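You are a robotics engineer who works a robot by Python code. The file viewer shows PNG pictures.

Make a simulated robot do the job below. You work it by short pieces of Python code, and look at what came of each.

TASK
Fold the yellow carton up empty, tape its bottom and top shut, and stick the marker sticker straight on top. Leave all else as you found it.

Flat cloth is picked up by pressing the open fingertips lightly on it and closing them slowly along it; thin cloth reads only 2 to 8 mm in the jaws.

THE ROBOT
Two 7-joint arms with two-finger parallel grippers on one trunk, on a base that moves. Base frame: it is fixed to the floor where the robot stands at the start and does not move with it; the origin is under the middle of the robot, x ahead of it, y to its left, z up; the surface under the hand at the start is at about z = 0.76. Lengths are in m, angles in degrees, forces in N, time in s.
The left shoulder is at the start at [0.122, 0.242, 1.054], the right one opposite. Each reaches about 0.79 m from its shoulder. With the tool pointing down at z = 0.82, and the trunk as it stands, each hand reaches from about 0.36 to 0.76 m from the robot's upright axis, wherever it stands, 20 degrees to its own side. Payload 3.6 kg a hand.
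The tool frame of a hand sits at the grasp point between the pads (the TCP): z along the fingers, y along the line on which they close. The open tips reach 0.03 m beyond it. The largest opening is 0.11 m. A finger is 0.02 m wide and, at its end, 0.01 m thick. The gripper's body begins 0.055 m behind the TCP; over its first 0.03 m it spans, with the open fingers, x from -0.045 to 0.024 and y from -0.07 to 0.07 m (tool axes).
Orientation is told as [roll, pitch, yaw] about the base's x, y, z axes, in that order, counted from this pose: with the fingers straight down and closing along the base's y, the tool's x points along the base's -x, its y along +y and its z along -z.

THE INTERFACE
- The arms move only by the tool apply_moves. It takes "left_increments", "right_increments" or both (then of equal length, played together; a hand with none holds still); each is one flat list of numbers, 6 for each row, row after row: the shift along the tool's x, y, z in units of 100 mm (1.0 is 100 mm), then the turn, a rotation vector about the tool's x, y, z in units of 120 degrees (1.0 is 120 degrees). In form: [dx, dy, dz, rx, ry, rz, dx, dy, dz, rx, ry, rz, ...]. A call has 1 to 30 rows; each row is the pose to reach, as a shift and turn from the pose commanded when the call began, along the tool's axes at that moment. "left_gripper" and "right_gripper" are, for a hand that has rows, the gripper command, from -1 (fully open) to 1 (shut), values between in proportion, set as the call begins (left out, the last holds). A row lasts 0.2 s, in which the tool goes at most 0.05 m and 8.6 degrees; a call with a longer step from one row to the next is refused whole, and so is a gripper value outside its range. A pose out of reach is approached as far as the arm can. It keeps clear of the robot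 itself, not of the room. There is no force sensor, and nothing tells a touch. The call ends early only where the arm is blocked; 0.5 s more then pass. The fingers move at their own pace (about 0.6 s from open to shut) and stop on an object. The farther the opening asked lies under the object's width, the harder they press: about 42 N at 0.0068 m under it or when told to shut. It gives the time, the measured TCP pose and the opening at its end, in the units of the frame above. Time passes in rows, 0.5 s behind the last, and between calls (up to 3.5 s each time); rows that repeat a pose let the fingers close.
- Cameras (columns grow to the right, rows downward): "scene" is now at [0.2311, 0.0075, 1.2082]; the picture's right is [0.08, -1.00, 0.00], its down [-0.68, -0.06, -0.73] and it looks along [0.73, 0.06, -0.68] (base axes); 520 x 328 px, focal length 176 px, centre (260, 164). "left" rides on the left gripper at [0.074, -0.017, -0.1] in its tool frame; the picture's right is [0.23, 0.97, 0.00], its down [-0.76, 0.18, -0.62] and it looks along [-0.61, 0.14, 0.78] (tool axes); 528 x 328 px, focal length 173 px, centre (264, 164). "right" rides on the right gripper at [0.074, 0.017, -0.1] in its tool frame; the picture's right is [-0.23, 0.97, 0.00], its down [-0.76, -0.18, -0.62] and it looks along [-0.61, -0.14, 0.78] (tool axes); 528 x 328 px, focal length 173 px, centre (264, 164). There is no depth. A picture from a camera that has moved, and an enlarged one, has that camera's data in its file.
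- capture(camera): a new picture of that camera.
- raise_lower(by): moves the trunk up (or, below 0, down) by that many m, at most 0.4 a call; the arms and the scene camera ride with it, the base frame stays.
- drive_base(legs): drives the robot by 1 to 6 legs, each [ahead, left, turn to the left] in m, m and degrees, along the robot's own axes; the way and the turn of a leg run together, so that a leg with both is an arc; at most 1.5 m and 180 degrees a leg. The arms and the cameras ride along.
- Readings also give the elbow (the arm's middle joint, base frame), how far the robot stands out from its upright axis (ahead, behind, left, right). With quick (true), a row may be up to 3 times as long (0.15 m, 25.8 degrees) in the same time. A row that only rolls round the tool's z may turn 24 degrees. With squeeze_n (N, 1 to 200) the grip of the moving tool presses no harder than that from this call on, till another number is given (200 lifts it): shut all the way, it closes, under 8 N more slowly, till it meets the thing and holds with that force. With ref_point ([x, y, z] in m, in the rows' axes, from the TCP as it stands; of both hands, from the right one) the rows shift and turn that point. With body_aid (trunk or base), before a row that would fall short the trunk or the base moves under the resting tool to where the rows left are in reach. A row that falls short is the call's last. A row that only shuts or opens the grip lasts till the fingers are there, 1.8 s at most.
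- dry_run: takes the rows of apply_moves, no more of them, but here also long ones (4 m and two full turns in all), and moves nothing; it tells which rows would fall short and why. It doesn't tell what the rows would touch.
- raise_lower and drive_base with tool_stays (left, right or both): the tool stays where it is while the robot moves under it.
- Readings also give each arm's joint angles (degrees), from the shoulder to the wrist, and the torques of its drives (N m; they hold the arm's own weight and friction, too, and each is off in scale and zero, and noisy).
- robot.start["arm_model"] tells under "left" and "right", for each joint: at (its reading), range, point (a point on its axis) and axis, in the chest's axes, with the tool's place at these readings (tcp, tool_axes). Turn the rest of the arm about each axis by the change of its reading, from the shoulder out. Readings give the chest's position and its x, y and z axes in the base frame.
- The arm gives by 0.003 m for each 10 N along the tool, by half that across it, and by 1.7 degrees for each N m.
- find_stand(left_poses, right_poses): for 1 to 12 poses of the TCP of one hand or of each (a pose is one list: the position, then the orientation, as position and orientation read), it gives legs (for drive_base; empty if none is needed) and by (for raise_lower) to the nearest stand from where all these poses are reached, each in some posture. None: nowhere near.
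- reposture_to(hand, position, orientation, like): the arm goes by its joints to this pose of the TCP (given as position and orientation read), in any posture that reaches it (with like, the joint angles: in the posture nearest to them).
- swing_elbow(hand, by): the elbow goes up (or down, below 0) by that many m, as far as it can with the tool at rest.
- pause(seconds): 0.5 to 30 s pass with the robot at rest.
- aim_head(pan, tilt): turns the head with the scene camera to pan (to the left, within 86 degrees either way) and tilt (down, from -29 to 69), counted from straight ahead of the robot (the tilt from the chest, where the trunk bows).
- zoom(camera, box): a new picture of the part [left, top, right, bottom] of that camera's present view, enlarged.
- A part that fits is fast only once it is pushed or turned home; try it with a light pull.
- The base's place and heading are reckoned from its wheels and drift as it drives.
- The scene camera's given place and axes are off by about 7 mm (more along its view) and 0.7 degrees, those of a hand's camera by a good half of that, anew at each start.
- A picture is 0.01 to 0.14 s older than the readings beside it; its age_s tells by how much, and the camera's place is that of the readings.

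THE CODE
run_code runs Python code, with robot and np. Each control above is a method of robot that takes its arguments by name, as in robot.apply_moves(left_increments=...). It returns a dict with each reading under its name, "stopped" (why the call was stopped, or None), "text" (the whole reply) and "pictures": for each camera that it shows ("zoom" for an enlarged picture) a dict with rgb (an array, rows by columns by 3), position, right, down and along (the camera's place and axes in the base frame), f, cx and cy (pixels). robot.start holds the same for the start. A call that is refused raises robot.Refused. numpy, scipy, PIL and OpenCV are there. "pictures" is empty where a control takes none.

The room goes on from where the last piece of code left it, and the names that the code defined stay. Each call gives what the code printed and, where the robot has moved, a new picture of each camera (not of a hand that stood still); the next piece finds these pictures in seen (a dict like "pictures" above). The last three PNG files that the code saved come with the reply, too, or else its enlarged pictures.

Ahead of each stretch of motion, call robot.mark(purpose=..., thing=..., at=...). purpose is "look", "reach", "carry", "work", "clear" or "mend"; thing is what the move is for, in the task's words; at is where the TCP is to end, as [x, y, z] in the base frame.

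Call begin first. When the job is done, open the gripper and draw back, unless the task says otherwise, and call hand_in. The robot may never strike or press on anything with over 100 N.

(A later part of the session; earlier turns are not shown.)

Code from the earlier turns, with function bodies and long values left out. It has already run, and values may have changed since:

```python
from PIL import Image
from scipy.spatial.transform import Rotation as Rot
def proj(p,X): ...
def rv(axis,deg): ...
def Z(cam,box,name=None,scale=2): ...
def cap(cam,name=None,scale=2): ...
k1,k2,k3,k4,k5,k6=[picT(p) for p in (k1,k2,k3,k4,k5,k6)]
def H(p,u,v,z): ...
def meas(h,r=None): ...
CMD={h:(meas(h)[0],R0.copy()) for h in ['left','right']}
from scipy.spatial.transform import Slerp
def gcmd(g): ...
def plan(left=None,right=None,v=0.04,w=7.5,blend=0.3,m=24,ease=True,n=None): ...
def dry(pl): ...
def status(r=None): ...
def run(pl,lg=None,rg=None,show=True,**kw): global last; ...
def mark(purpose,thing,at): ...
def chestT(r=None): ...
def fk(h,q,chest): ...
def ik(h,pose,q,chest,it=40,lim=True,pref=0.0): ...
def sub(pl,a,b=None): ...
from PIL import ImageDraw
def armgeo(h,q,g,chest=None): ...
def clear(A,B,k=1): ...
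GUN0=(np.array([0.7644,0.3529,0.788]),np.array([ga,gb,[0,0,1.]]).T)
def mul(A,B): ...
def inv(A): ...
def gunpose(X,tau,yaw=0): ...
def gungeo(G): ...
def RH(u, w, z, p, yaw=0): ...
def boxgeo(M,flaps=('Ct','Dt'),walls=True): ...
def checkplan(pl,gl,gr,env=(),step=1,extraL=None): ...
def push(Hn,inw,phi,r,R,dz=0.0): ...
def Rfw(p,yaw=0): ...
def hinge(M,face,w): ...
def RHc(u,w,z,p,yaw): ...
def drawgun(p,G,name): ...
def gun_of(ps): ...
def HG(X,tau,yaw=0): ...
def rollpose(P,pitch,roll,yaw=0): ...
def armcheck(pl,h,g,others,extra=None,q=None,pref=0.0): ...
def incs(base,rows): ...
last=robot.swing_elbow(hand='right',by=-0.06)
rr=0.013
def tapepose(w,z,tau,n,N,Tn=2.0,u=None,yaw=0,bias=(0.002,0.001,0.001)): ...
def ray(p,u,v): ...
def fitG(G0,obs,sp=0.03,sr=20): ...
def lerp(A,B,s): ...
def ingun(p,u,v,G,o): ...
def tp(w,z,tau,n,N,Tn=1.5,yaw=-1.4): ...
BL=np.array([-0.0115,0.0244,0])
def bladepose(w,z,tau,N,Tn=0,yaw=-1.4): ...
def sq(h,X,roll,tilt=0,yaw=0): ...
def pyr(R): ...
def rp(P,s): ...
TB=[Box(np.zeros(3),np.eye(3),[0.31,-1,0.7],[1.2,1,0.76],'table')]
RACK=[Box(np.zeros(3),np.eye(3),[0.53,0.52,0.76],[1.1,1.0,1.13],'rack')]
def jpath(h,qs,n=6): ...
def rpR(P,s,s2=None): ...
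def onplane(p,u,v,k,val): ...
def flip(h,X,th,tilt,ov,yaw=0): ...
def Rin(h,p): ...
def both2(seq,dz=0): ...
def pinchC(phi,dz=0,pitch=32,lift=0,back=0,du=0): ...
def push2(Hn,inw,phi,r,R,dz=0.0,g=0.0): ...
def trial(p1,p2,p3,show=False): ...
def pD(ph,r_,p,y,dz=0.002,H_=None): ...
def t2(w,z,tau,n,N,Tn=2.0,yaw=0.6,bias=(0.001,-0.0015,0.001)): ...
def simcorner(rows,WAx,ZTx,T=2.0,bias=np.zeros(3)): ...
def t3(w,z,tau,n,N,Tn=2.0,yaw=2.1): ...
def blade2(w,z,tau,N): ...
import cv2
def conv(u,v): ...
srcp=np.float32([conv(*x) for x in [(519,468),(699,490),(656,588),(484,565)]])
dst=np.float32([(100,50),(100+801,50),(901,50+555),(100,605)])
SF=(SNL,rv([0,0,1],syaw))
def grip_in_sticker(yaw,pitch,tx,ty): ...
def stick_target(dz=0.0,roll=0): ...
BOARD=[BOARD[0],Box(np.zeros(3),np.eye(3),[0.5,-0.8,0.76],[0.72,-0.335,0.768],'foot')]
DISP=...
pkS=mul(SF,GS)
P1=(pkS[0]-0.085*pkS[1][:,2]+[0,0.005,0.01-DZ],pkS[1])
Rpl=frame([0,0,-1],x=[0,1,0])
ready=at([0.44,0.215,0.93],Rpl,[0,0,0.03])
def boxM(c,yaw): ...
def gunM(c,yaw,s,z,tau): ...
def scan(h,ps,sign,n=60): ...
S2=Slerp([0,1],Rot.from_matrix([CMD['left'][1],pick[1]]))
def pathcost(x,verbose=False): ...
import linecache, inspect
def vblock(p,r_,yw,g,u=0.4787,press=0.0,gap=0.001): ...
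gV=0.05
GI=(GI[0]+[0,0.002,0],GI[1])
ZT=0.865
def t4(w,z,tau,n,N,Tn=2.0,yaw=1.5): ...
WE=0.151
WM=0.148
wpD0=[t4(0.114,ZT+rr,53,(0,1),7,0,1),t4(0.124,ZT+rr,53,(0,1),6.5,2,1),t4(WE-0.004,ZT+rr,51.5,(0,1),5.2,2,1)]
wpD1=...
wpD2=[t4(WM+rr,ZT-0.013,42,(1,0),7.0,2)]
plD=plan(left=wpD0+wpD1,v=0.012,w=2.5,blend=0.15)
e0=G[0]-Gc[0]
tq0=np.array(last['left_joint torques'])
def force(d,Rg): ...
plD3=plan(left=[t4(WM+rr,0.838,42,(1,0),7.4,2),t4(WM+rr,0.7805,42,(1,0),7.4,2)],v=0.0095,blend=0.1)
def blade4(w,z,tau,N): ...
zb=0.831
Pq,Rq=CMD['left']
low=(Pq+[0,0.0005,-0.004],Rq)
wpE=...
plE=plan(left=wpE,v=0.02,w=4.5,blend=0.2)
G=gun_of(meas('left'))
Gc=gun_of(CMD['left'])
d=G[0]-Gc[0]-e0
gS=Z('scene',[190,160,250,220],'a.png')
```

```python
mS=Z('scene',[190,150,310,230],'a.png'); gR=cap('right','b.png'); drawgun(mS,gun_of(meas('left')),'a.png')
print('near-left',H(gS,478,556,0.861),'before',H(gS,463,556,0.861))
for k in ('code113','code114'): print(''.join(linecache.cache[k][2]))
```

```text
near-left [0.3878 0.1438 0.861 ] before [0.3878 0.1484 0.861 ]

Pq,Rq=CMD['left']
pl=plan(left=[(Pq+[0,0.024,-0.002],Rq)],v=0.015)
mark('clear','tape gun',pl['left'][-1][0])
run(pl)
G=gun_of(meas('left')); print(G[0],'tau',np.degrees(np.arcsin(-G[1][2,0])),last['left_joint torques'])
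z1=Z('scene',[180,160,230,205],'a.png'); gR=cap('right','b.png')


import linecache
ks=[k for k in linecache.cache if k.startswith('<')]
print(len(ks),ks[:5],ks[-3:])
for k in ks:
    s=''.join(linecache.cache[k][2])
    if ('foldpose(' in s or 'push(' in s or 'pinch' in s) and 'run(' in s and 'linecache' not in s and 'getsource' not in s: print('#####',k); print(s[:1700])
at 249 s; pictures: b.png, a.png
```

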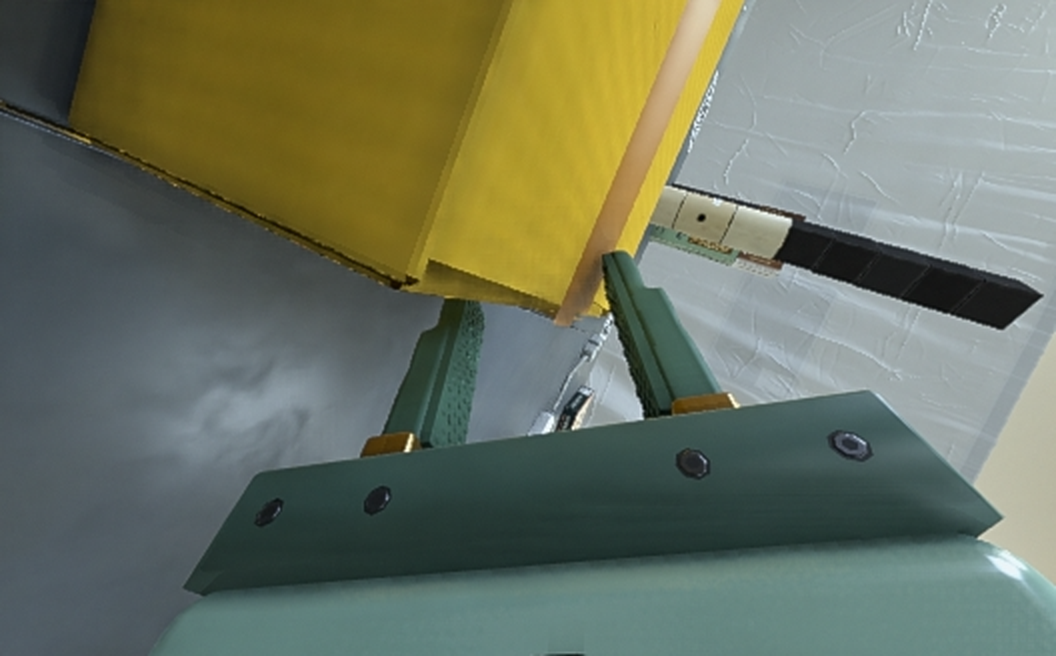

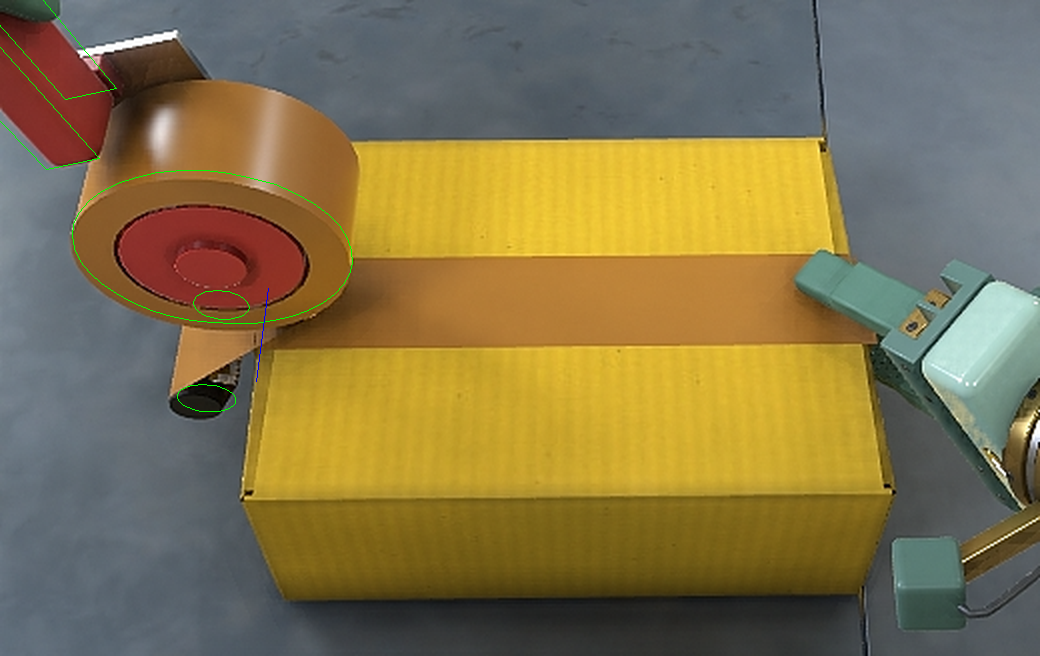

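```python
drawgun(k3,GUN0,'a.png'); drawgun(k4,GUN0,'b.png'); z9=Z('scene',[198,178,228,202],'c.png')
```

```text
at 249 s; pictures: a.png, b.png, c.png
```

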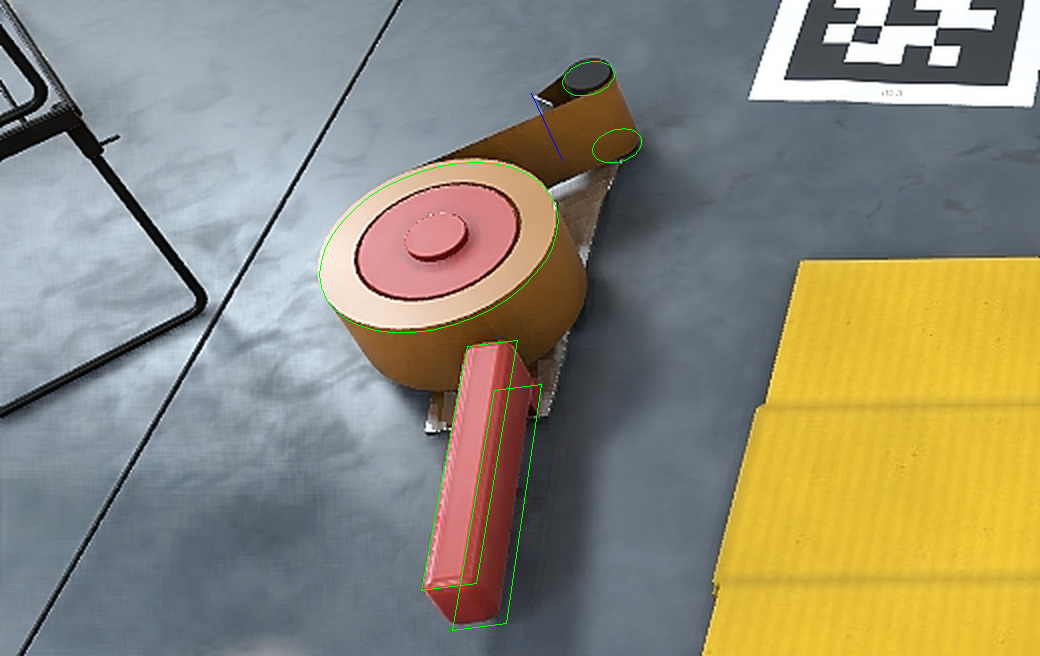

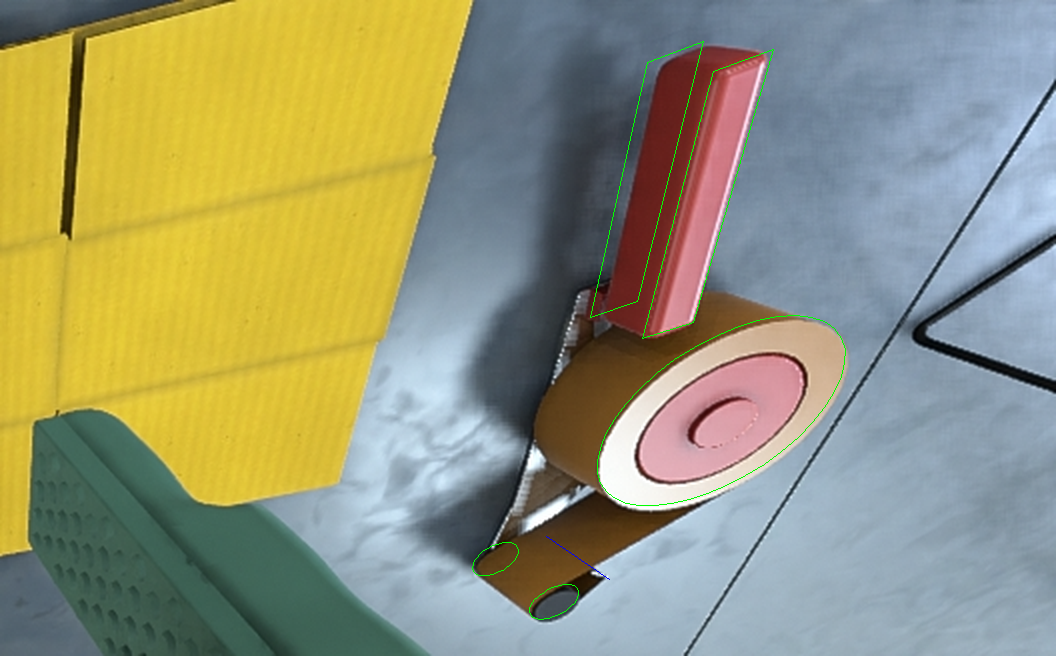

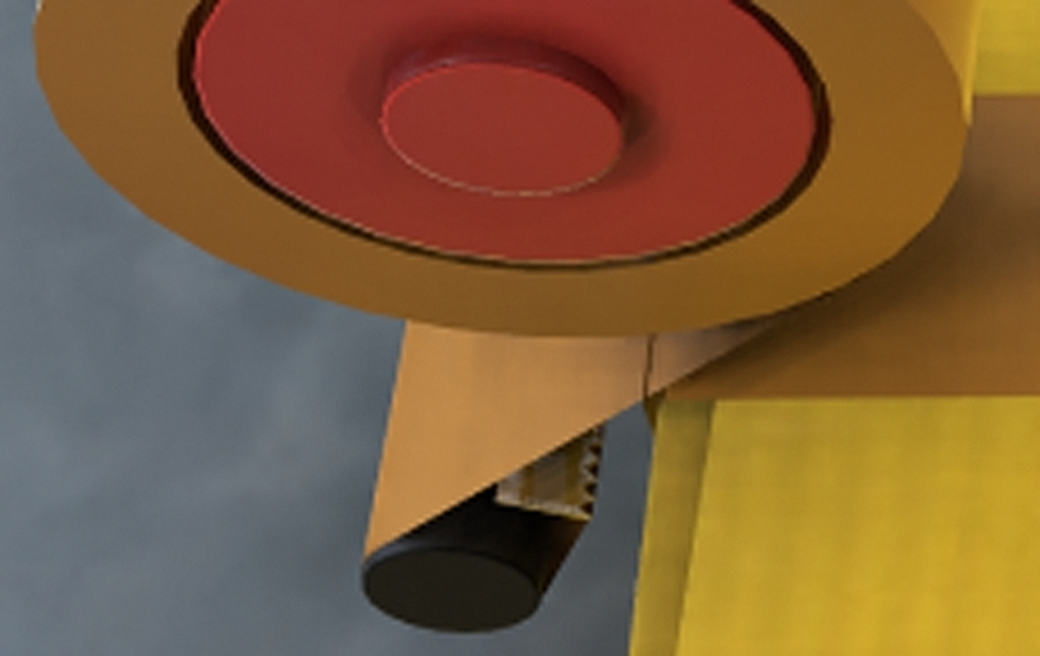

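```python
place=mul(GUN0,GI); Pq,Rq=CMD['left']
a0=pyr(Rq); a0[1]-=360; a1=pyr(place[1]); print(a0,a1)
wp=[(Pq+[0,0.03,0.012],Rq),rp((0.49,0.26,1.085),0.1),rp((0.50,0.268,1.06),0.35),rp((0.505,0.285,0.99),0.65),rp((0.51,0.325,0.88),0.9),(place[0]+[-0.002,0.001,0.022],place[1])]
plG=plan(left=wp,v=0.045,w=8.3)
boxc=np.array([0.4787,0.0141]); env=boxgeo(boxM(boxc,0.6),flaps=('Ct','Dt'))
armcheck(sub(plG,1),'left',0.022,{'box':env,'table':TB,'rack':RACK},extra=lambda ps:gungeo(gun_of(ps))); dry(plG)
print(np.round([gun_of(p)[0] for p in plG['left']][:8],3))
mark('carry','tape gun (back to its place)',place[0])
run(plG)
G=gun_of(meas('left')); print(G[0],G[1].T)
gS=Z('scene',[130,110,260,210],'a.png'); drawgun(gS,G,'a.png'); gL=cap('left','b.png'); drawgun(gL,G,'b.png')
```

```text
[  55.4508 -213.0174  -26.6572] [30.   0.   9.2]
3 [ 90  68 -90 123  78 -67  58] e 0.000 elb [0.2  0.52 1.24] wr [0.38 0.3  1.23]
7 [ 87  68 -94 124  64 -64  33] e 0.000 elb [0.2  0.52 1.24] wr [0.37 0.3  1.2 ]
11 [ 84  66 -99 124  47 -64  12] e 0.000 elb [0.2  0.52 1.22] wr [0.37 0.29 1.15]
15 [  80   64 -107  120   27  -62   -7] e 0.000 elb [0.21 0.51 1.21] wr [0.36 0.3  1.09]
19 [  75   58 -116  109    9  -63  -21] e 0.000 elb [0.22 0.5  1.18] wr [0.35 0.31 1.01]
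23 [  68   48 -124   91   -4  -66  -29] e 0.000 elb [0.25 0.46 1.14] wr [0.35 0.32 0.91]
{'box': ((0.033, 'g.roll', 'Ct'), 2), 'table': ((0.022, 'g.nose', 'table'), 23), 'rack': ((0.057, 'g.roll', 'rack'), 19)}
DRY 25 every row is in reach
[[0.477 0.182 0.822]
 [0.495 0.217 0.828]
 [0.514 0.244 0.831]
 [0.531 0.267 0.832]
 [0.547 0.287 0.832]
 [0.564 0.305 0.834]
 [0.582 0.321 0.838]
 [0.601 0.334 0.843]]
left P [0.5111 0.3423 0.8126] err mm [ 1.2 -2.1 -1.4] rot err [-1.5  1.  -0.2] w 0.0218 q [69.2, 48.2, -124.7, 91.4, -3.5, -64.5, -28.3] elb [0.25 0.46 1.14]
right P [ 0.4646 -0.1263  0.8604] err mm [-3.6  2.   4.3] rot err [ 0.3 -0.2 -0.4] w 0.0511 q [77.8, 39.3, -130.8, 106.0, -22.9, -50.0, -155.0] elb [ 0.29 -0.42  1.16]
t 254.5 stopped None chest [0.0344 0.0025 1.2576]
[0.7635 0.3508 0.8042] [[ 0.9875  0.1561 -0.0205]
 [-0.1566  0.9874 -0.0226]
 [ 0.0167  0.0255  0.9995]]
at 254 s; pictures: scene, left, a.png, b.png
```

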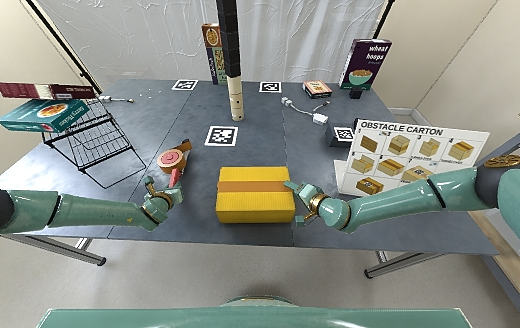

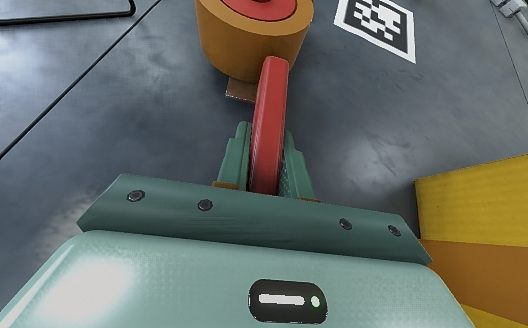

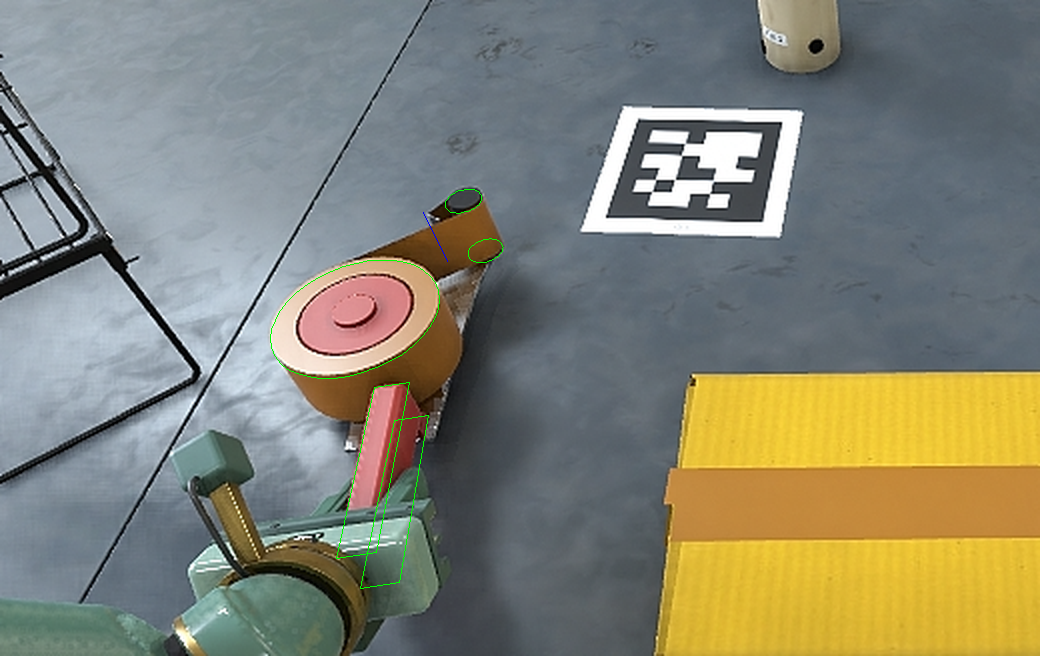

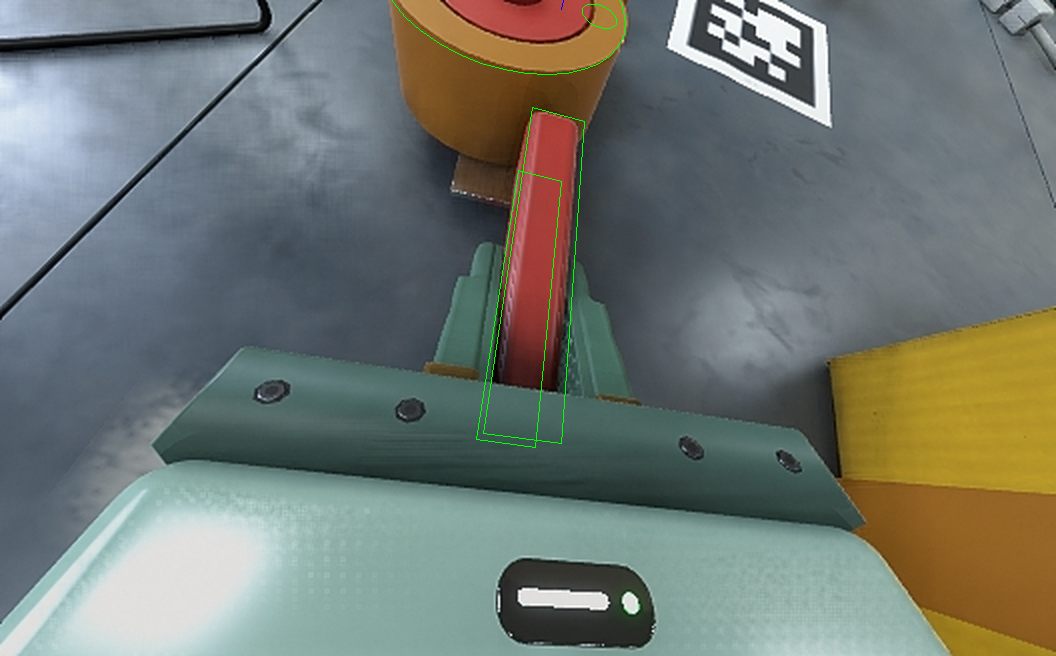

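```python
Pq,Rq=CMD['left']; dn=(Pq+[0.0005,0.0015,-0.0185],rv([1,0,0],0.8)@rv([0,1,0],-0.6)@Rq)
run(plan(left=[dn],v=0.012),show=False)
G=gun_of(meas('left')); print(G[0],last['left_joint torques'])
assert G[0][2]<0.7905
S2=Slerp([0,1],Rot.from_matrix([dn[1],Rpl]))
mark('clear','tape gun',ready[0])
run({'left':[CMD['left']]},lg=gcmd(0.05),show=False)
run(plan(left=[(dn[0]-0.03*dn[1][:,2]+[0,0,0.035],dn[1]),(np.array([0.468,0.325,0.87]),S2(0.1).as_matrix())],v=0.045,w=8.3))
gL=cap('left','a.png'); gS=Z('scene',[130,110,260,210],'b.png'); drawgun(gS,GUN0,'b.png')
```

```text
[0.7657 0.3512 0.7907] [15.87, 3.38, 7.54, 0.11, -1.22, -1.7, -0.11]
Traceback (most recent call last):
  File "code193", line 4, in <module>
    assert G[0][2]<0.7905
           ^^^^^^^^^^^^^^
AssertionError
at 256 s; pictures: scene, left
```

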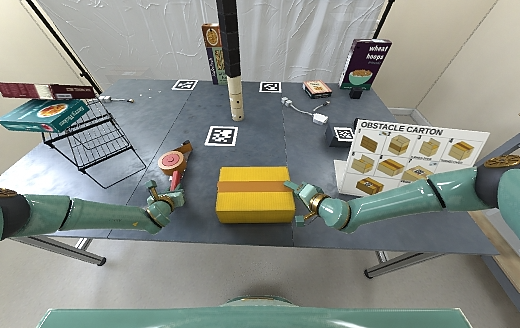

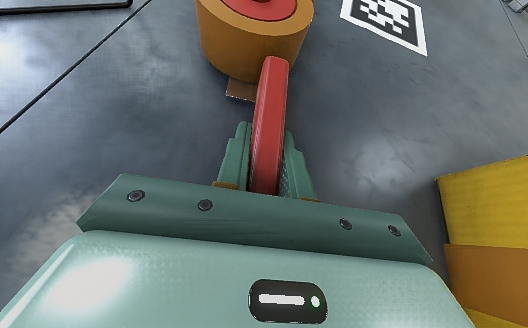

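```python
status(); G=gun_of(meas('left')); print(G[0],G[1].T)
print([np.round((G[0]+G[1]@np.array(x))[2],4) for x in ([0,0,-0.028],[-0.19,0.0,-0.028],[-0.19,0.055,-0.028],[-0.107,0.058,-0.028])])
```

```text
left P [0.5132 0.3423 0.7925] err mm [ 2.7 -3.6 -3. ] rot err [-0.8  0.1 -0.1] w 0.0218 q [65.6, 45.6, -123.9, 86.2, -6.3, -65.5, -25.6] elb [0.25 0.45 1.12]
right P [ 0.4646 -0.1263  0.8604] err mm [-3.6  2.   4.3] rot err [ 0.3 -0.2 -0.4] w 0.0511 q [77.8, 39.3, -130.8, 106.0, -22.9, -50.0, -154.9] elb [ 0.29 -0.42  1.16]
t 255.7 stopped None chest [0.0344 0.0025 1.2575]
[0.7657 0.3512 0.7907] [[ 0.9875  0.1575  0.0087]
 [-0.1575  0.9875 -0.0009]
 [-0.0088 -0.0005  1.    ]]
[np.float64(0.7627), np.float64(0.7611), np.float64(0.761), np.float64(0.7617)]
at 256 s; pictures: none, as the robot has not moved
```

```python
S2=Slerp([0,1],Rot.from_matrix([dn[1],Rpl]))
mark('clear','tape gun',ready[0])
run({'left':[CMD['left']]},lg=gcmd(0.05),show=False)
run(plan(left=[(dn[0]-0.03*dn[1][:,2]+[0,0,0.035],dn[1]),(np.array([0.468,0.325,0.87]),S2(0.1).as_matrix())],v=0.045,w=8.3))
gL=cap('left','a.png'); gS=Z('scene',[130,110,260,210],'b.png'); drawgun(gS,GUN0,'b.png')
```

```text
left P [0.4697 0.3234 0.8677] err mm [ 1.7 -1.6 -2.3] rot err [-0.3 -0.1 -0.2] w 0.0499 q [70.8, 56.0, -118.4, 111.5, 12.2, -79.3, -33.1] elb [0.23 0.49 1.16]
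right P [ 0.4646 -0.1263  0.8604] err mm [-3.6  2.   4.3] rot err [ 0.3 -0.4 -0.2] w 0.0511 q [77.8, 39.2, -130.8, 105.9, -22.9, -50.0, -155.0] elb [ 0.29 -0.42  1.16]
t 257.6 stopped None chest [0.0342 0.0023 1.2575]
at 258 s; pictures: scene, left, a.png, b.png
```

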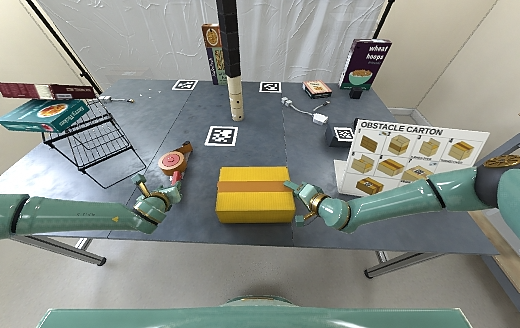

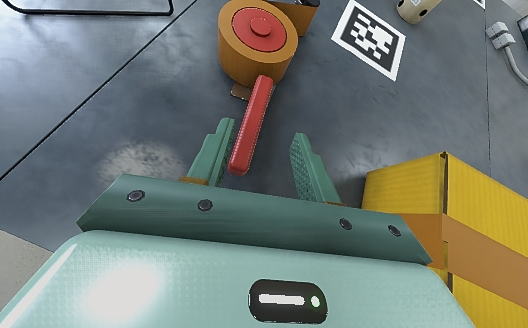

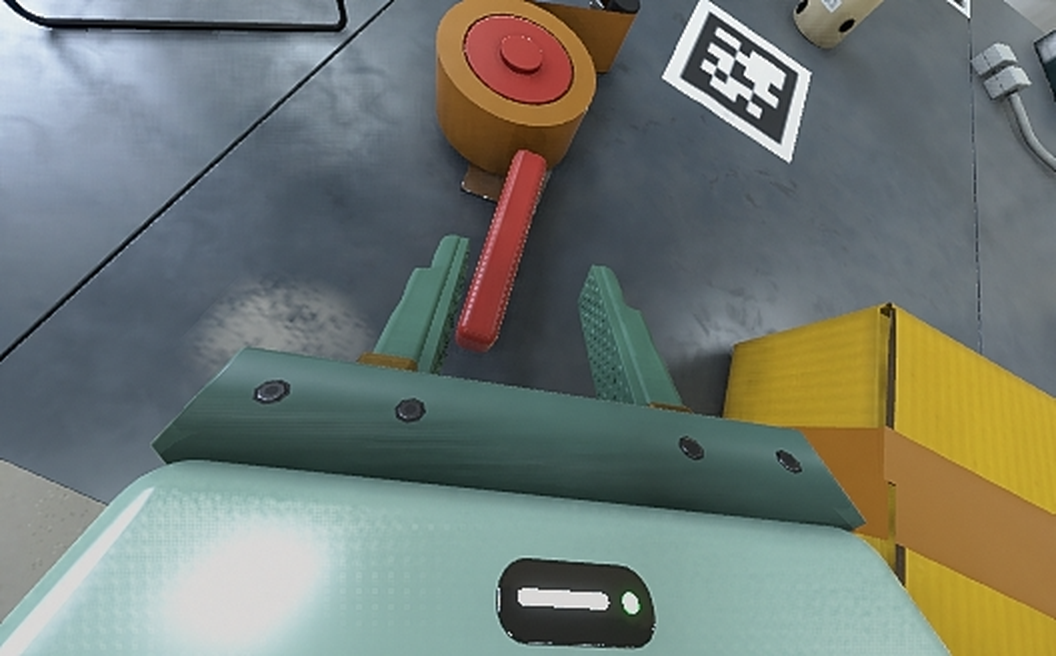

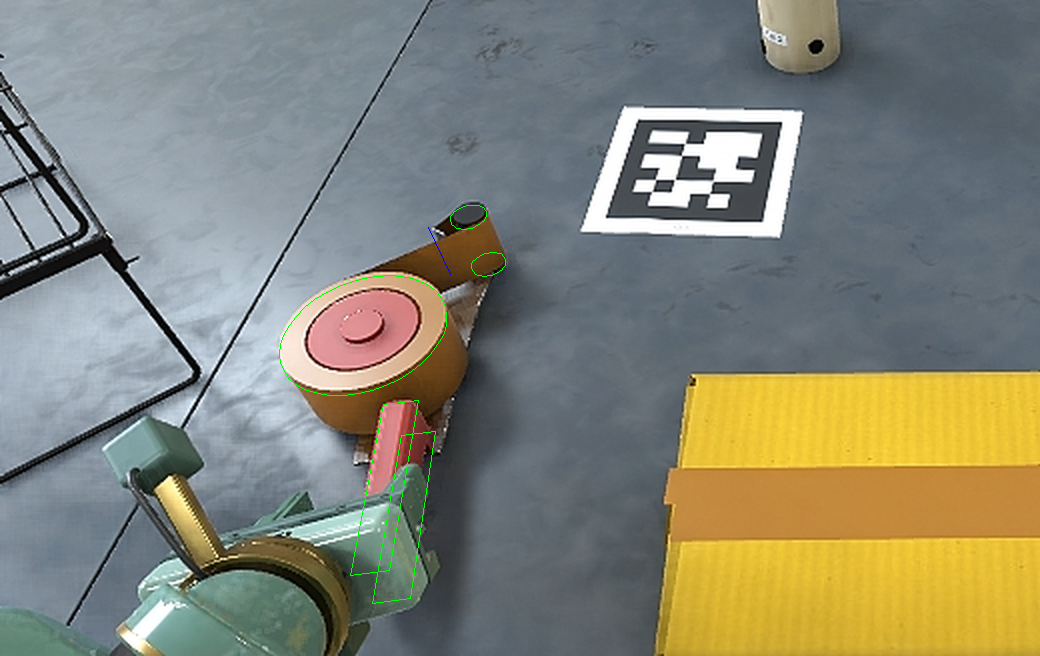

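```python
Pr,Rr=CMD['right']; b0=pyr(P1[1]); b1=pyr(Rr)
wR=[(Pr+[-0.002,-0.012,0.03],Rr),rpR((0.50,-0.165,0.96),0.7,0.8),rpR((0.565,-0.21,1.03),0.36,0.5),rpR((0.635,-0.265,1.075),0.12,0.2),P1]
wL=[(np.array([0.464,0.315,0.892]),S2(0.22).as_matrix()),(np.array([0.456,0.295,0.92]),S2(0.45).as_matrix()),(np.array([0.447,0.265,0.948]),S2(0.72).as_matrix()),(np.array([0.442,0.235,0.958]),S2(0.92).as_matrix()),ready]
plS=plan(left=wL,right=wR,v=0.045,w=8.3)
qP=armcheck(plS,'right',gV,{'box':env,'board':BOARD,'table':TB}); armcheck(plS,'left',0.05,{'box':env,'gun':gungeo(GUN0)}); dry(plS)
mark('reach','marker sticker',pkS[0])
run(plS)
gR=cap('right','a.png'); gL=cap('left','b.png')
c0=chestT(); qP=last['right_joint angles']
for dz_ in (0,-0.05,-0.1,-0.15,-0.22): print(dz_,clear(armgeo('right',qP,gV,(c0[0]+[0,0,dz_],c0[1])),BOARD+DISP+TB+env,2))
```

```text
3 [  83   45 -126  117   -3  -65 -156] e 0.000 elb [ 0.28 -0.44  1.19] wr [ 0.33 -0.21  1.02]
7 [  81   43 -108  115   24  -96 -145] e 0.000 elb [ 0.29 -0.43  1.19] wr [ 0.37 -0.17  1.08]
11 [  82   34  -95   90   37 -108 -136] e 0.000 elb [ 0.32 -0.39  1.19] wr [ 0.49 -0.17  1.12]
13 [  83   29  -95   72   35 -101 -137] e 0.000 elb [ 0.33 -0.37  1.19] wr [ 0.55 -0.19  1.13]
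{'box': ((0.003, 'r.f-1', 'Bw'), 0), 'board': ((0.045, 'r.f-1', 'board'), 12), 'table': ((0.061, 'r.f-1', 'table'), 0)}
3 [  75   55 -108  119   48  -92  -27] e 0.000 elb [0.24 0.48 1.18] wr [0.35 0.25 1.05]
7 [  81   52 -100  117   80  -98  -14] e 0.000 elb [0.26 0.47 1.2 ] wr [0.39 0.23 1.12]
11 [ 84  48 -96 109 103 -97  -2] e 0.000 elb [0.28 0.46 1.21] wr [0.43 0.22 1.15]
13 [ 84  47 -95 108 107 -95   1] e 0.000 elb [0.28 0.45 1.21] wr [0.44 0.21 1.15]
{'box': ((0.091, 'l.f1', 'Ct'), 13), 'gun': ((0.045, 'l.f-1', 'g.handle'), 0)}
DRY 14 every row is in reach
left P [0.4425 0.2145 0.9578] err mm [ 2.5 -0.5 -2.2] rot err [-0.5 -0.3  0.1] w 0.0499 q [83.8, 46.8, -95.9, 107.2, 106.2, -93.7, 0.0] elb [0.28 0.45 1.21]
right P [ 0.6886 -0.3131  1.0877] err mm [-2.7  0.9  0.3] rot err [-0.3  0.3 -0.1] w 0.0501 q [82.5, 29.1, -93.7, 73.0, 35.3, -102.4, -136.6] elb [ 0.33 -0.36  1.19]
t 260.9 stopped None chest [0.0341 0.0022 1.2603]
0 [(0.045, 'r.f-1', 'board'), (0.046, 'r.F-1', 'board')]
-0.05 [(0.028, 'r.f-1', 'board'), (0.038, 'r.F-1', 'board')]
-0.1 [(0.028, 'r.f1', 'board'), (0.032, 'r.F1', 'board')]
-0.15 [(0.036, 'r.F1', 'board'), (0.04, 'r.f1', 'board')]
-0.22 [(0.027, 'r.wrist', 'Bw'), (0.03, 'r.wrist', 'Ct')]
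at 261 s; pictures: scene, right, left, a.png, b.png
```

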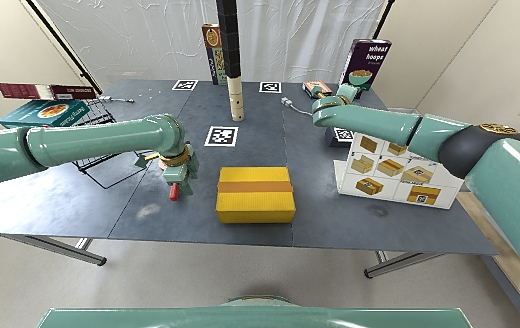

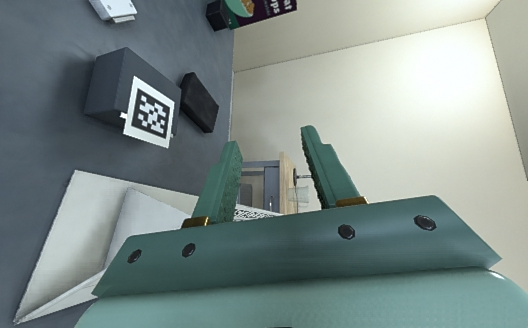

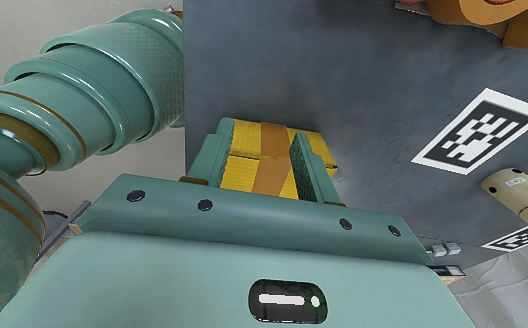

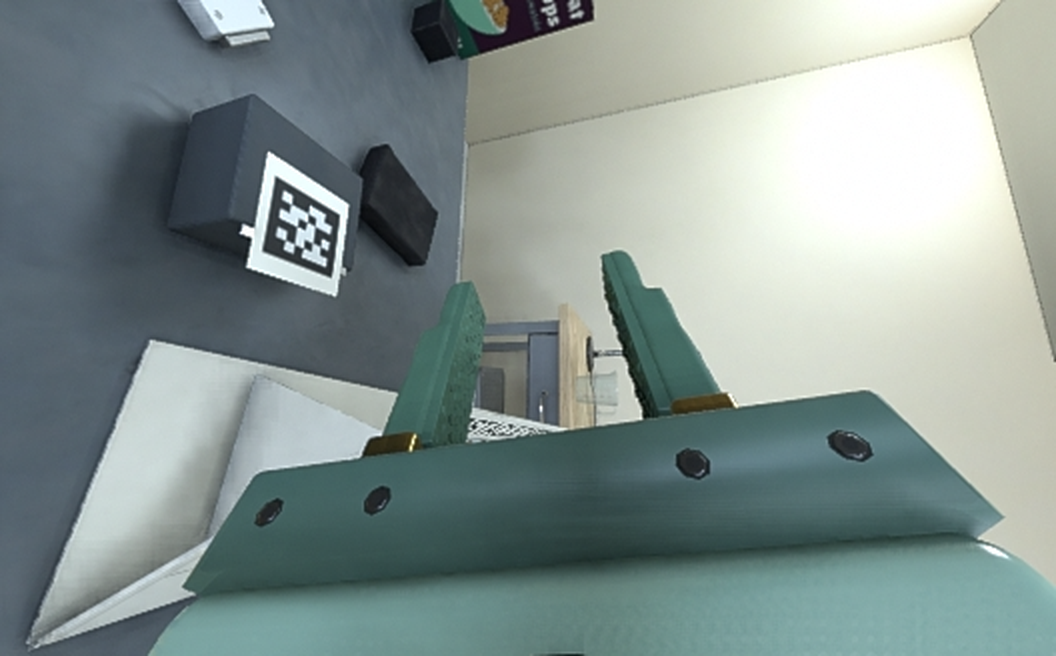

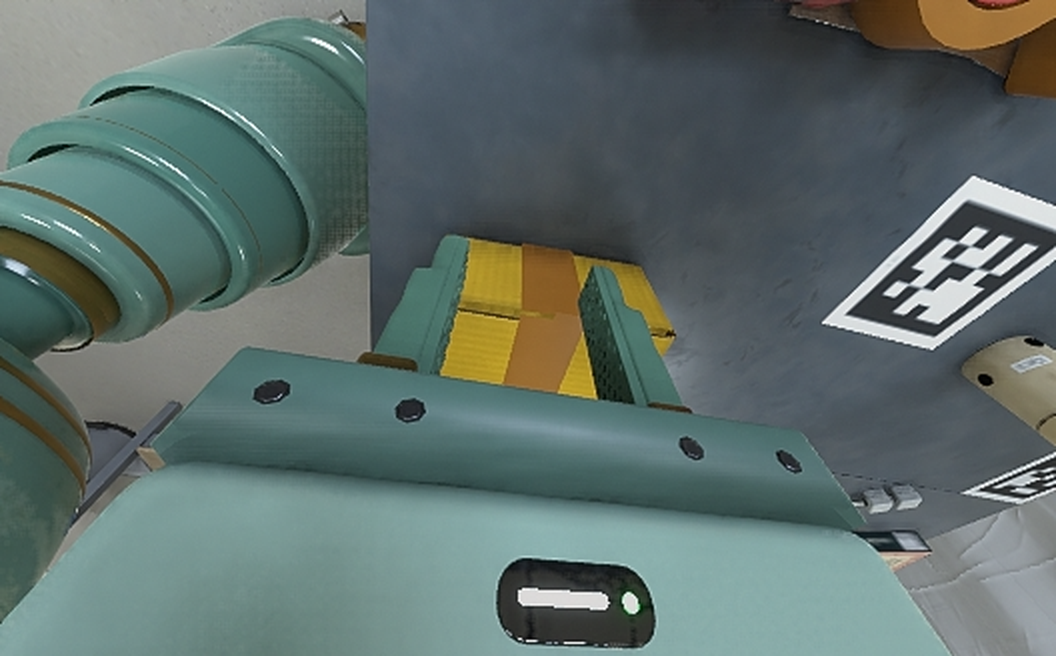

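```python
print(last['trunk travel left (down, up)'],last['chest axes'],robot.start['trunk travel left (down, up)'],robot.start['chest position'],robot.start['chest axes'])
mS=Z('scene',[280,60,460,175],'a.png')
P_,R_,pts_,_=fk('right',qP,c0); print(np.round(pts_,3))
def dots(p,X,name):
    im=Image.fromarray(p['rgb']);im=im.resize((im.width*2,im.height*2),Image.LANCZOS);dr=ImageDraw.Draw(im)
    for x,r_ in X:
        u,v=proj(p,x)*2; s=r_*p['f']*2/((x-p['position'])@p['along']); dr.ellipse([u-s,v-s,u+s,v+s],outline=(255,0,0))
    im.save(name)
dots(mS,[(pts_[5],0.045),(P_-0.19*R_[:,2],0.055),(pts_[3],0.06),(0.5*(pts_[3]+pts_[5]),0.045)],'a.png')
for dzc in (-0.17,-0.2,-0.22):
    c=(c0[0]+[0,0,dzc],c0[1]); q=np.array(qP,float); print(dzc,clear(armgeo('right',q,gV,c),BOARD+DISP+TB+env,1))
    for s in (0.06,0.03,0):
        ps=(pkS[0]-s*pkS[1][:,2],pkS[1]); q,e,a,pts=ik('right',ps,q,c,it=40); print('  ',np.round(q),'%.4f'%e,clear(armgeo('right',q,0.024,c),BOARD+DISP+TB+env,3))
```

```text
[-0.372, 0.391] [[0.9744, -0.2061, -0.09], [0.207, 0.9783, 0.0001], [0.0881, -0.0187, 0.9959]] [-0.172, 0.591] [0.103, 0.0008, 1.0589] [[0.9585, 0.0, -0.285], [0.0, 1.0, -0.0001], [0.285, 0.0001, 0.9585]]
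[[ 0.053 -0.172  1.259]
 [ 0.053 -0.24   1.259]
 [ 0.133 -0.285  1.241]
 [ 0.333 -0.366  1.194]
 [ 0.416 -0.323  1.17 ]
 [ 0.551 -0.188  1.128]
 [ 0.591 -0.224  1.116]]
-0.17 [(0.039, 'r.conn', 'board')]
   [  78.   24.  -99.   57.   28.  -88. -135.] 0.0000 [(0.032, 'r.conn', 'board'), (0.038, 'r.body', 'board'), (0.039, 'r.body', 'table')]
   [  79.   20. -101.   45.   26.  -77. -138.] 0.0001 [(0.026, 'r.body', 'foot'), (0.028, 'r.f-1', 'bar'), (0.031, 'r.f1', 'bar')]
   [  77.   12. -104.   23.   23.  -61. -144.] 0.0002 [(0.007, 'r.f-1', 'bar'), (0.01, 'r.f-1', 'disp'), (0.013, 'r.f1', 'bar')]
-0.2 [(0.039, 'r.conn', 'board')]
   [  81.   26.  -98.   62.   30.  -91. -137.] 0.0001 [(0.032, 'r.conn', 'board'), (0.038, 'r.body', 'board'), (0.039, 'r.body', 'table')]
   [  81.   23. -100.   51.   28.  -81. -140.] 0.0001 [(0.026, 'r.body', 'foot'), (0.028, 'r.f-1', 'bar'), (0.031, 'r.f1', 'bar')]
   [  81.   18. -102.   35.   26.  -68. -145.] 0.0000 [(0.007, 'r.f-1', 'bar'), (0.01, 'r.f-1', 'disp'), (0.013, 'r.f1', 'bar')]
-0.22 [(0.027, 'r.wrist', 'Bw')]
   [  83.   28.  -97.   64.   32.  -92. -139.] 0.0000 [(0.032, 'r.conn', 'board'), (0.038, 'r.body', 'board'), (0.039, 'r.body', 'table')]
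   [  83.   25.  -99.   54.   29.  -83. -142.] 0.0001 [(0.026, 'r.body', 'foot'), (0.028, 'r.f-1', 'bar'), (0.031, 'r.f1', 'bar')]
   [  83.   20. -101.   40.   27.  -71. -146.] 0.0000 [(0.007, 'r.f-1', 'bar'), (0.01, 'r.f-1', 'disp'), (0.013, 'r.f1', 'bar')]
at 261 s; pictures: a.png
```

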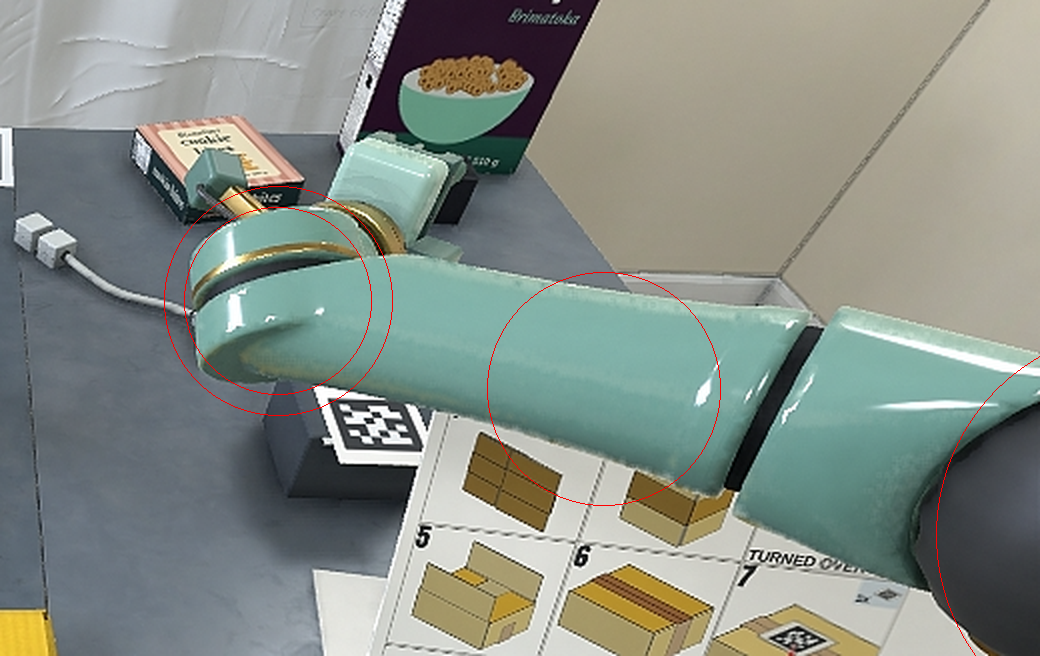

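```python
def chest_at(dz):
    s=-dz/0.2; return (c0[0]+np.array([0.069,0,0])*s+[0,0,dz], rv([0,1,0],11.4*s)@c0[1])
for dzc in (-0.10,-0.12,-0.14,-0.17,-0.2):
    c=chest_at(dzc); q=np.array(qP,float)
    for s in np.linspace(0,1,6)[1:]: q,e,a,pts=ik('right',(P1[0]+[0,0,dzc*s],P1[1]),q,chest_at(dzc*s),it=30)
    print(dzc,np.round(q),np.round(pts[3],2),clear(armgeo('right',q,gV,c),BOARD+DISP+TB+env,1))
    for s,up in ((0.085,0.01),(0.045,0.003),(0,0)):
        ps=(pkS[0]-s*pkS[1][:,2]+[0,0,up],pkS[1]); q,e,a,pts=ik('right',ps,q,c,it=40); A=armgeo('right',q,0.024,c)
        print('  ',np.round(q),'%.4f'%e,np.round(pts[3],2),clear(A,BOARD[:1],2),clear(A[-3:],BOARD[:1],1),clear(A,env,1))
```

```text
-0.1 [  85.   34.  -90.   84.   36. -110. -134.] [ 0.35 -0.39  1.08] [(0.029, 'r.f1', 'board')]
   [  77.   27.  -97.   68.   26.  -99. -126.] 0.0000 [ 0.35 -0.36  1.03] [(0.032, 'r.conn', 'board'), (0.042, 'r.body', 'board')] [(0.095, 'r.fore', 'board')] [(0.032, 'r.wrist', 'Bw')]
   [  77.   23. -101.   54.   23.  -86. -128.] 0.0002 [ 0.36 -0.34  1.03] [(0.031, 'r.conn', 'board'), (0.037, 'r.body', 'board')] [(0.066, 'r.fore', 'board')] [(0.05, 'r.wrist', 'Bw')]
   [  77.   14. -105.   28.   19.  -66. -133.] 0.0001 [ 0.37 -0.29  1.02] [(0.037, 'r.ring', 'board'), (0.038, 'r.body', 'board')] [(0.042, 'r.fore', 'board')] [(0.082, 'r.wrist', 'Bw')]
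-0.12 [  86.   35.  -90.   86.   36. -112. -133.] [ 0.36 -0.39  1.06] [(0.03, 'r.F1', 'board')]
   [  79.   30.  -96.   74.   28. -103. -127.] 0.0000 [ 0.35 -0.37  1.02] [(0.032, 'r.conn', 'board'), (0.042, 'r.body', 'board')] [(0.092, 'r.fore', 'board')] [(0.032, 'r.wrist', 'Bw')]
   [  80.   27.  -99.   61.   24.  -90. -129.] 0.0001 [ 0.36 -0.36  1.02] [(0.031, 'r.conn', 'board'), (0.037, 'r.body', 'board')] [(0.062, 'r.fore', 'board')] [(0.05, 'r.wrist', 'Bw')]
   [  80.   21. -103.   42.   21.  -74. -133.] 0.0000 [ 0.37 -0.32  1.02] [(0.036, 'r.fore', 'board'), (0.037, 'r.ring', 'board')] [(0.036, 'r.fore', 'board')] [(0.082, 'r.wrist', 'Bw')]
-0.14 [  86.   36.  -89.   88.   37. -114. -133.] [ 0.36 -0.4   1.04] [(0.034, 'r.F1', 'board')]
   [  81.   33.  -94.   79.   29. -107. -127.] 0.0001 [ 0.36 -0.38  1.01] [(0.032, 'r.conn', 'board'), (0.042, 'r.body', 'board')] [(0.088, 'r.fore', 'board')] [(0.032, 'r.wrist', 'Bw')]
   [  82.   30.  -97.   68.   26.  -94. -130.] 0.0001 [ 0.37 -0.37  1.01] [(0.031, 'r.conn', 'board'), (0.037, 'r.body', 'board')] [(0.058, 'r.fore', 'board')] [(0.05, 'r.wrist', 'Bw')]
   [  83.   25. -101.   52.   22.  -80. -133.] 0.0000 [ 0.38 -0.35  1.01] [(0.03, 'r.fore', 'board'), (0.037, 'r.ring', 'board')] [(0.03, 'r.fore', 'board')] [(0.082, 'r.wrist', 'Bw')]
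-0.17 [  87.   37.  -88.   91.   37. -116. -132.] [ 0.37 -0.4   1.  ] [(0.038, 'r.conn', 'board')]
   [  83.   36.  -91.   86.   32. -112. -129.] 0.0000 [ 0.36 -0.4   0.99] [(0.032, 'r.conn', 'board'), (0.042, 'r.body', 'board')] [(0.082, 'r.fore', 'board')] [(0.032, 'r.wrist', 'Bw')]
   [  85.   34.  -95.   76.   28. -100. -131.] 0.0000 [ 0.37 -0.39  0.99] [(0.031, 'r.conn', 'board'), (0.037, 'r.body', 'board')] [(0.053, 'r.fore', 'board')] [(0.05, 'r.wrist', 'Bw')]
   [  87.   31.  -98.   62.   25.  -86. -135.] 0.0001 [ 0.38 -0.37  0.99] [(0.024, 'r.fore', 'board'), (0.037, 'r.ring', 'board')] [(0.024, 'r.fore', 'board')] [(0.082, 'r.wrist', 'Bw')]
-0.2 [  87.   38.  -86.   94.   38. -119. -131.] [ 0.37 -0.41  0.97] [(0.037, 'r.conn', 'board')]
   [  86.   38.  -88.   92.   35. -116. -130.] 0.0000 [ 0.37 -0.41  0.96] [(0.032, 'r.conn', 'board'), (0.042, 'r.body', 'board')] [(0.076, 'r.fore', 'board')] [(0.032, 'r.wrist', 'Bw')]
   [  88.   37.  -92.   83.   31. -104. -133.] 0.0000 [ 0.37 -0.41  0.97] [(0.031, 'r.conn', 'board'), (0.037, 'r.body', 'board')] [(0.047, 'r.fore', 'board')] [(0.05, 'r.wrist', 'Bw')]
   [  90.   35.  -95.   71.   27.  -91. -137.] 0.0001 [ 0.38 -0.39  0.97] [(0.017, 'r.fore', 'board'), (0.037, 'r.ring', 'board')] [(0.017, 'r.fore', 'board')] [(0.082, 'r.wrist', 'Bw')]
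at 261 s; pictures: none, as the robot has not moved
```

```python
zr_=Z('right',[100,65,200,155],'b.png')
def rect(p,X0,ex,ey,w_,h_,res=4000):
    U,V=np.meshgrid(np.arange(int(w_*res))/res,np.arange(int(h_*res))/res)
    X=X0+U[...,None]*ex+V[...,None]*ey; d=X-p['position']; z=d@p['along']
    mx=(p['cx']+p['f']*(d@p['right'])/z).astype(np.float32); my=(p['cy']+p['f']*(d@p['down'])/z).astype(np.float32)
    return cv2.remap(p['rgb'],mx-0.5,my-0.5,cv2.INTER_CUBIC)
# sticker as it would lie on the carton, seen from the robot: picture right = toward the tab, picture down = sticker's left
ex=-SF[1][:,0]; ey=SF[1][:,1]
A_=rect(zr_,SF[0]-0.115*ex-0.10*ey,ex,ey,0.13,0.115)
z6=Z('scene',[400,180,445,210],'c.png')
im6=cv2.resize(z6['rgb'],None,fx=2,fy=2,interpolation=cv2.INTER_CUBIC)
B_=cv2.warpPerspective(im6,cv2.getPerspectiveTransform(srcp,dst),(1000,660))
out=np.zeros((660,1520,3),np.uint8); out[:,:1000]=B_; out[100:100+A_.shape[0],1000:1000+A_.shape[1]]=A_; Image.fromarray(out).save('a.png')
```

```text
at 261 s; pictures: b.png, c.png, a.png
```

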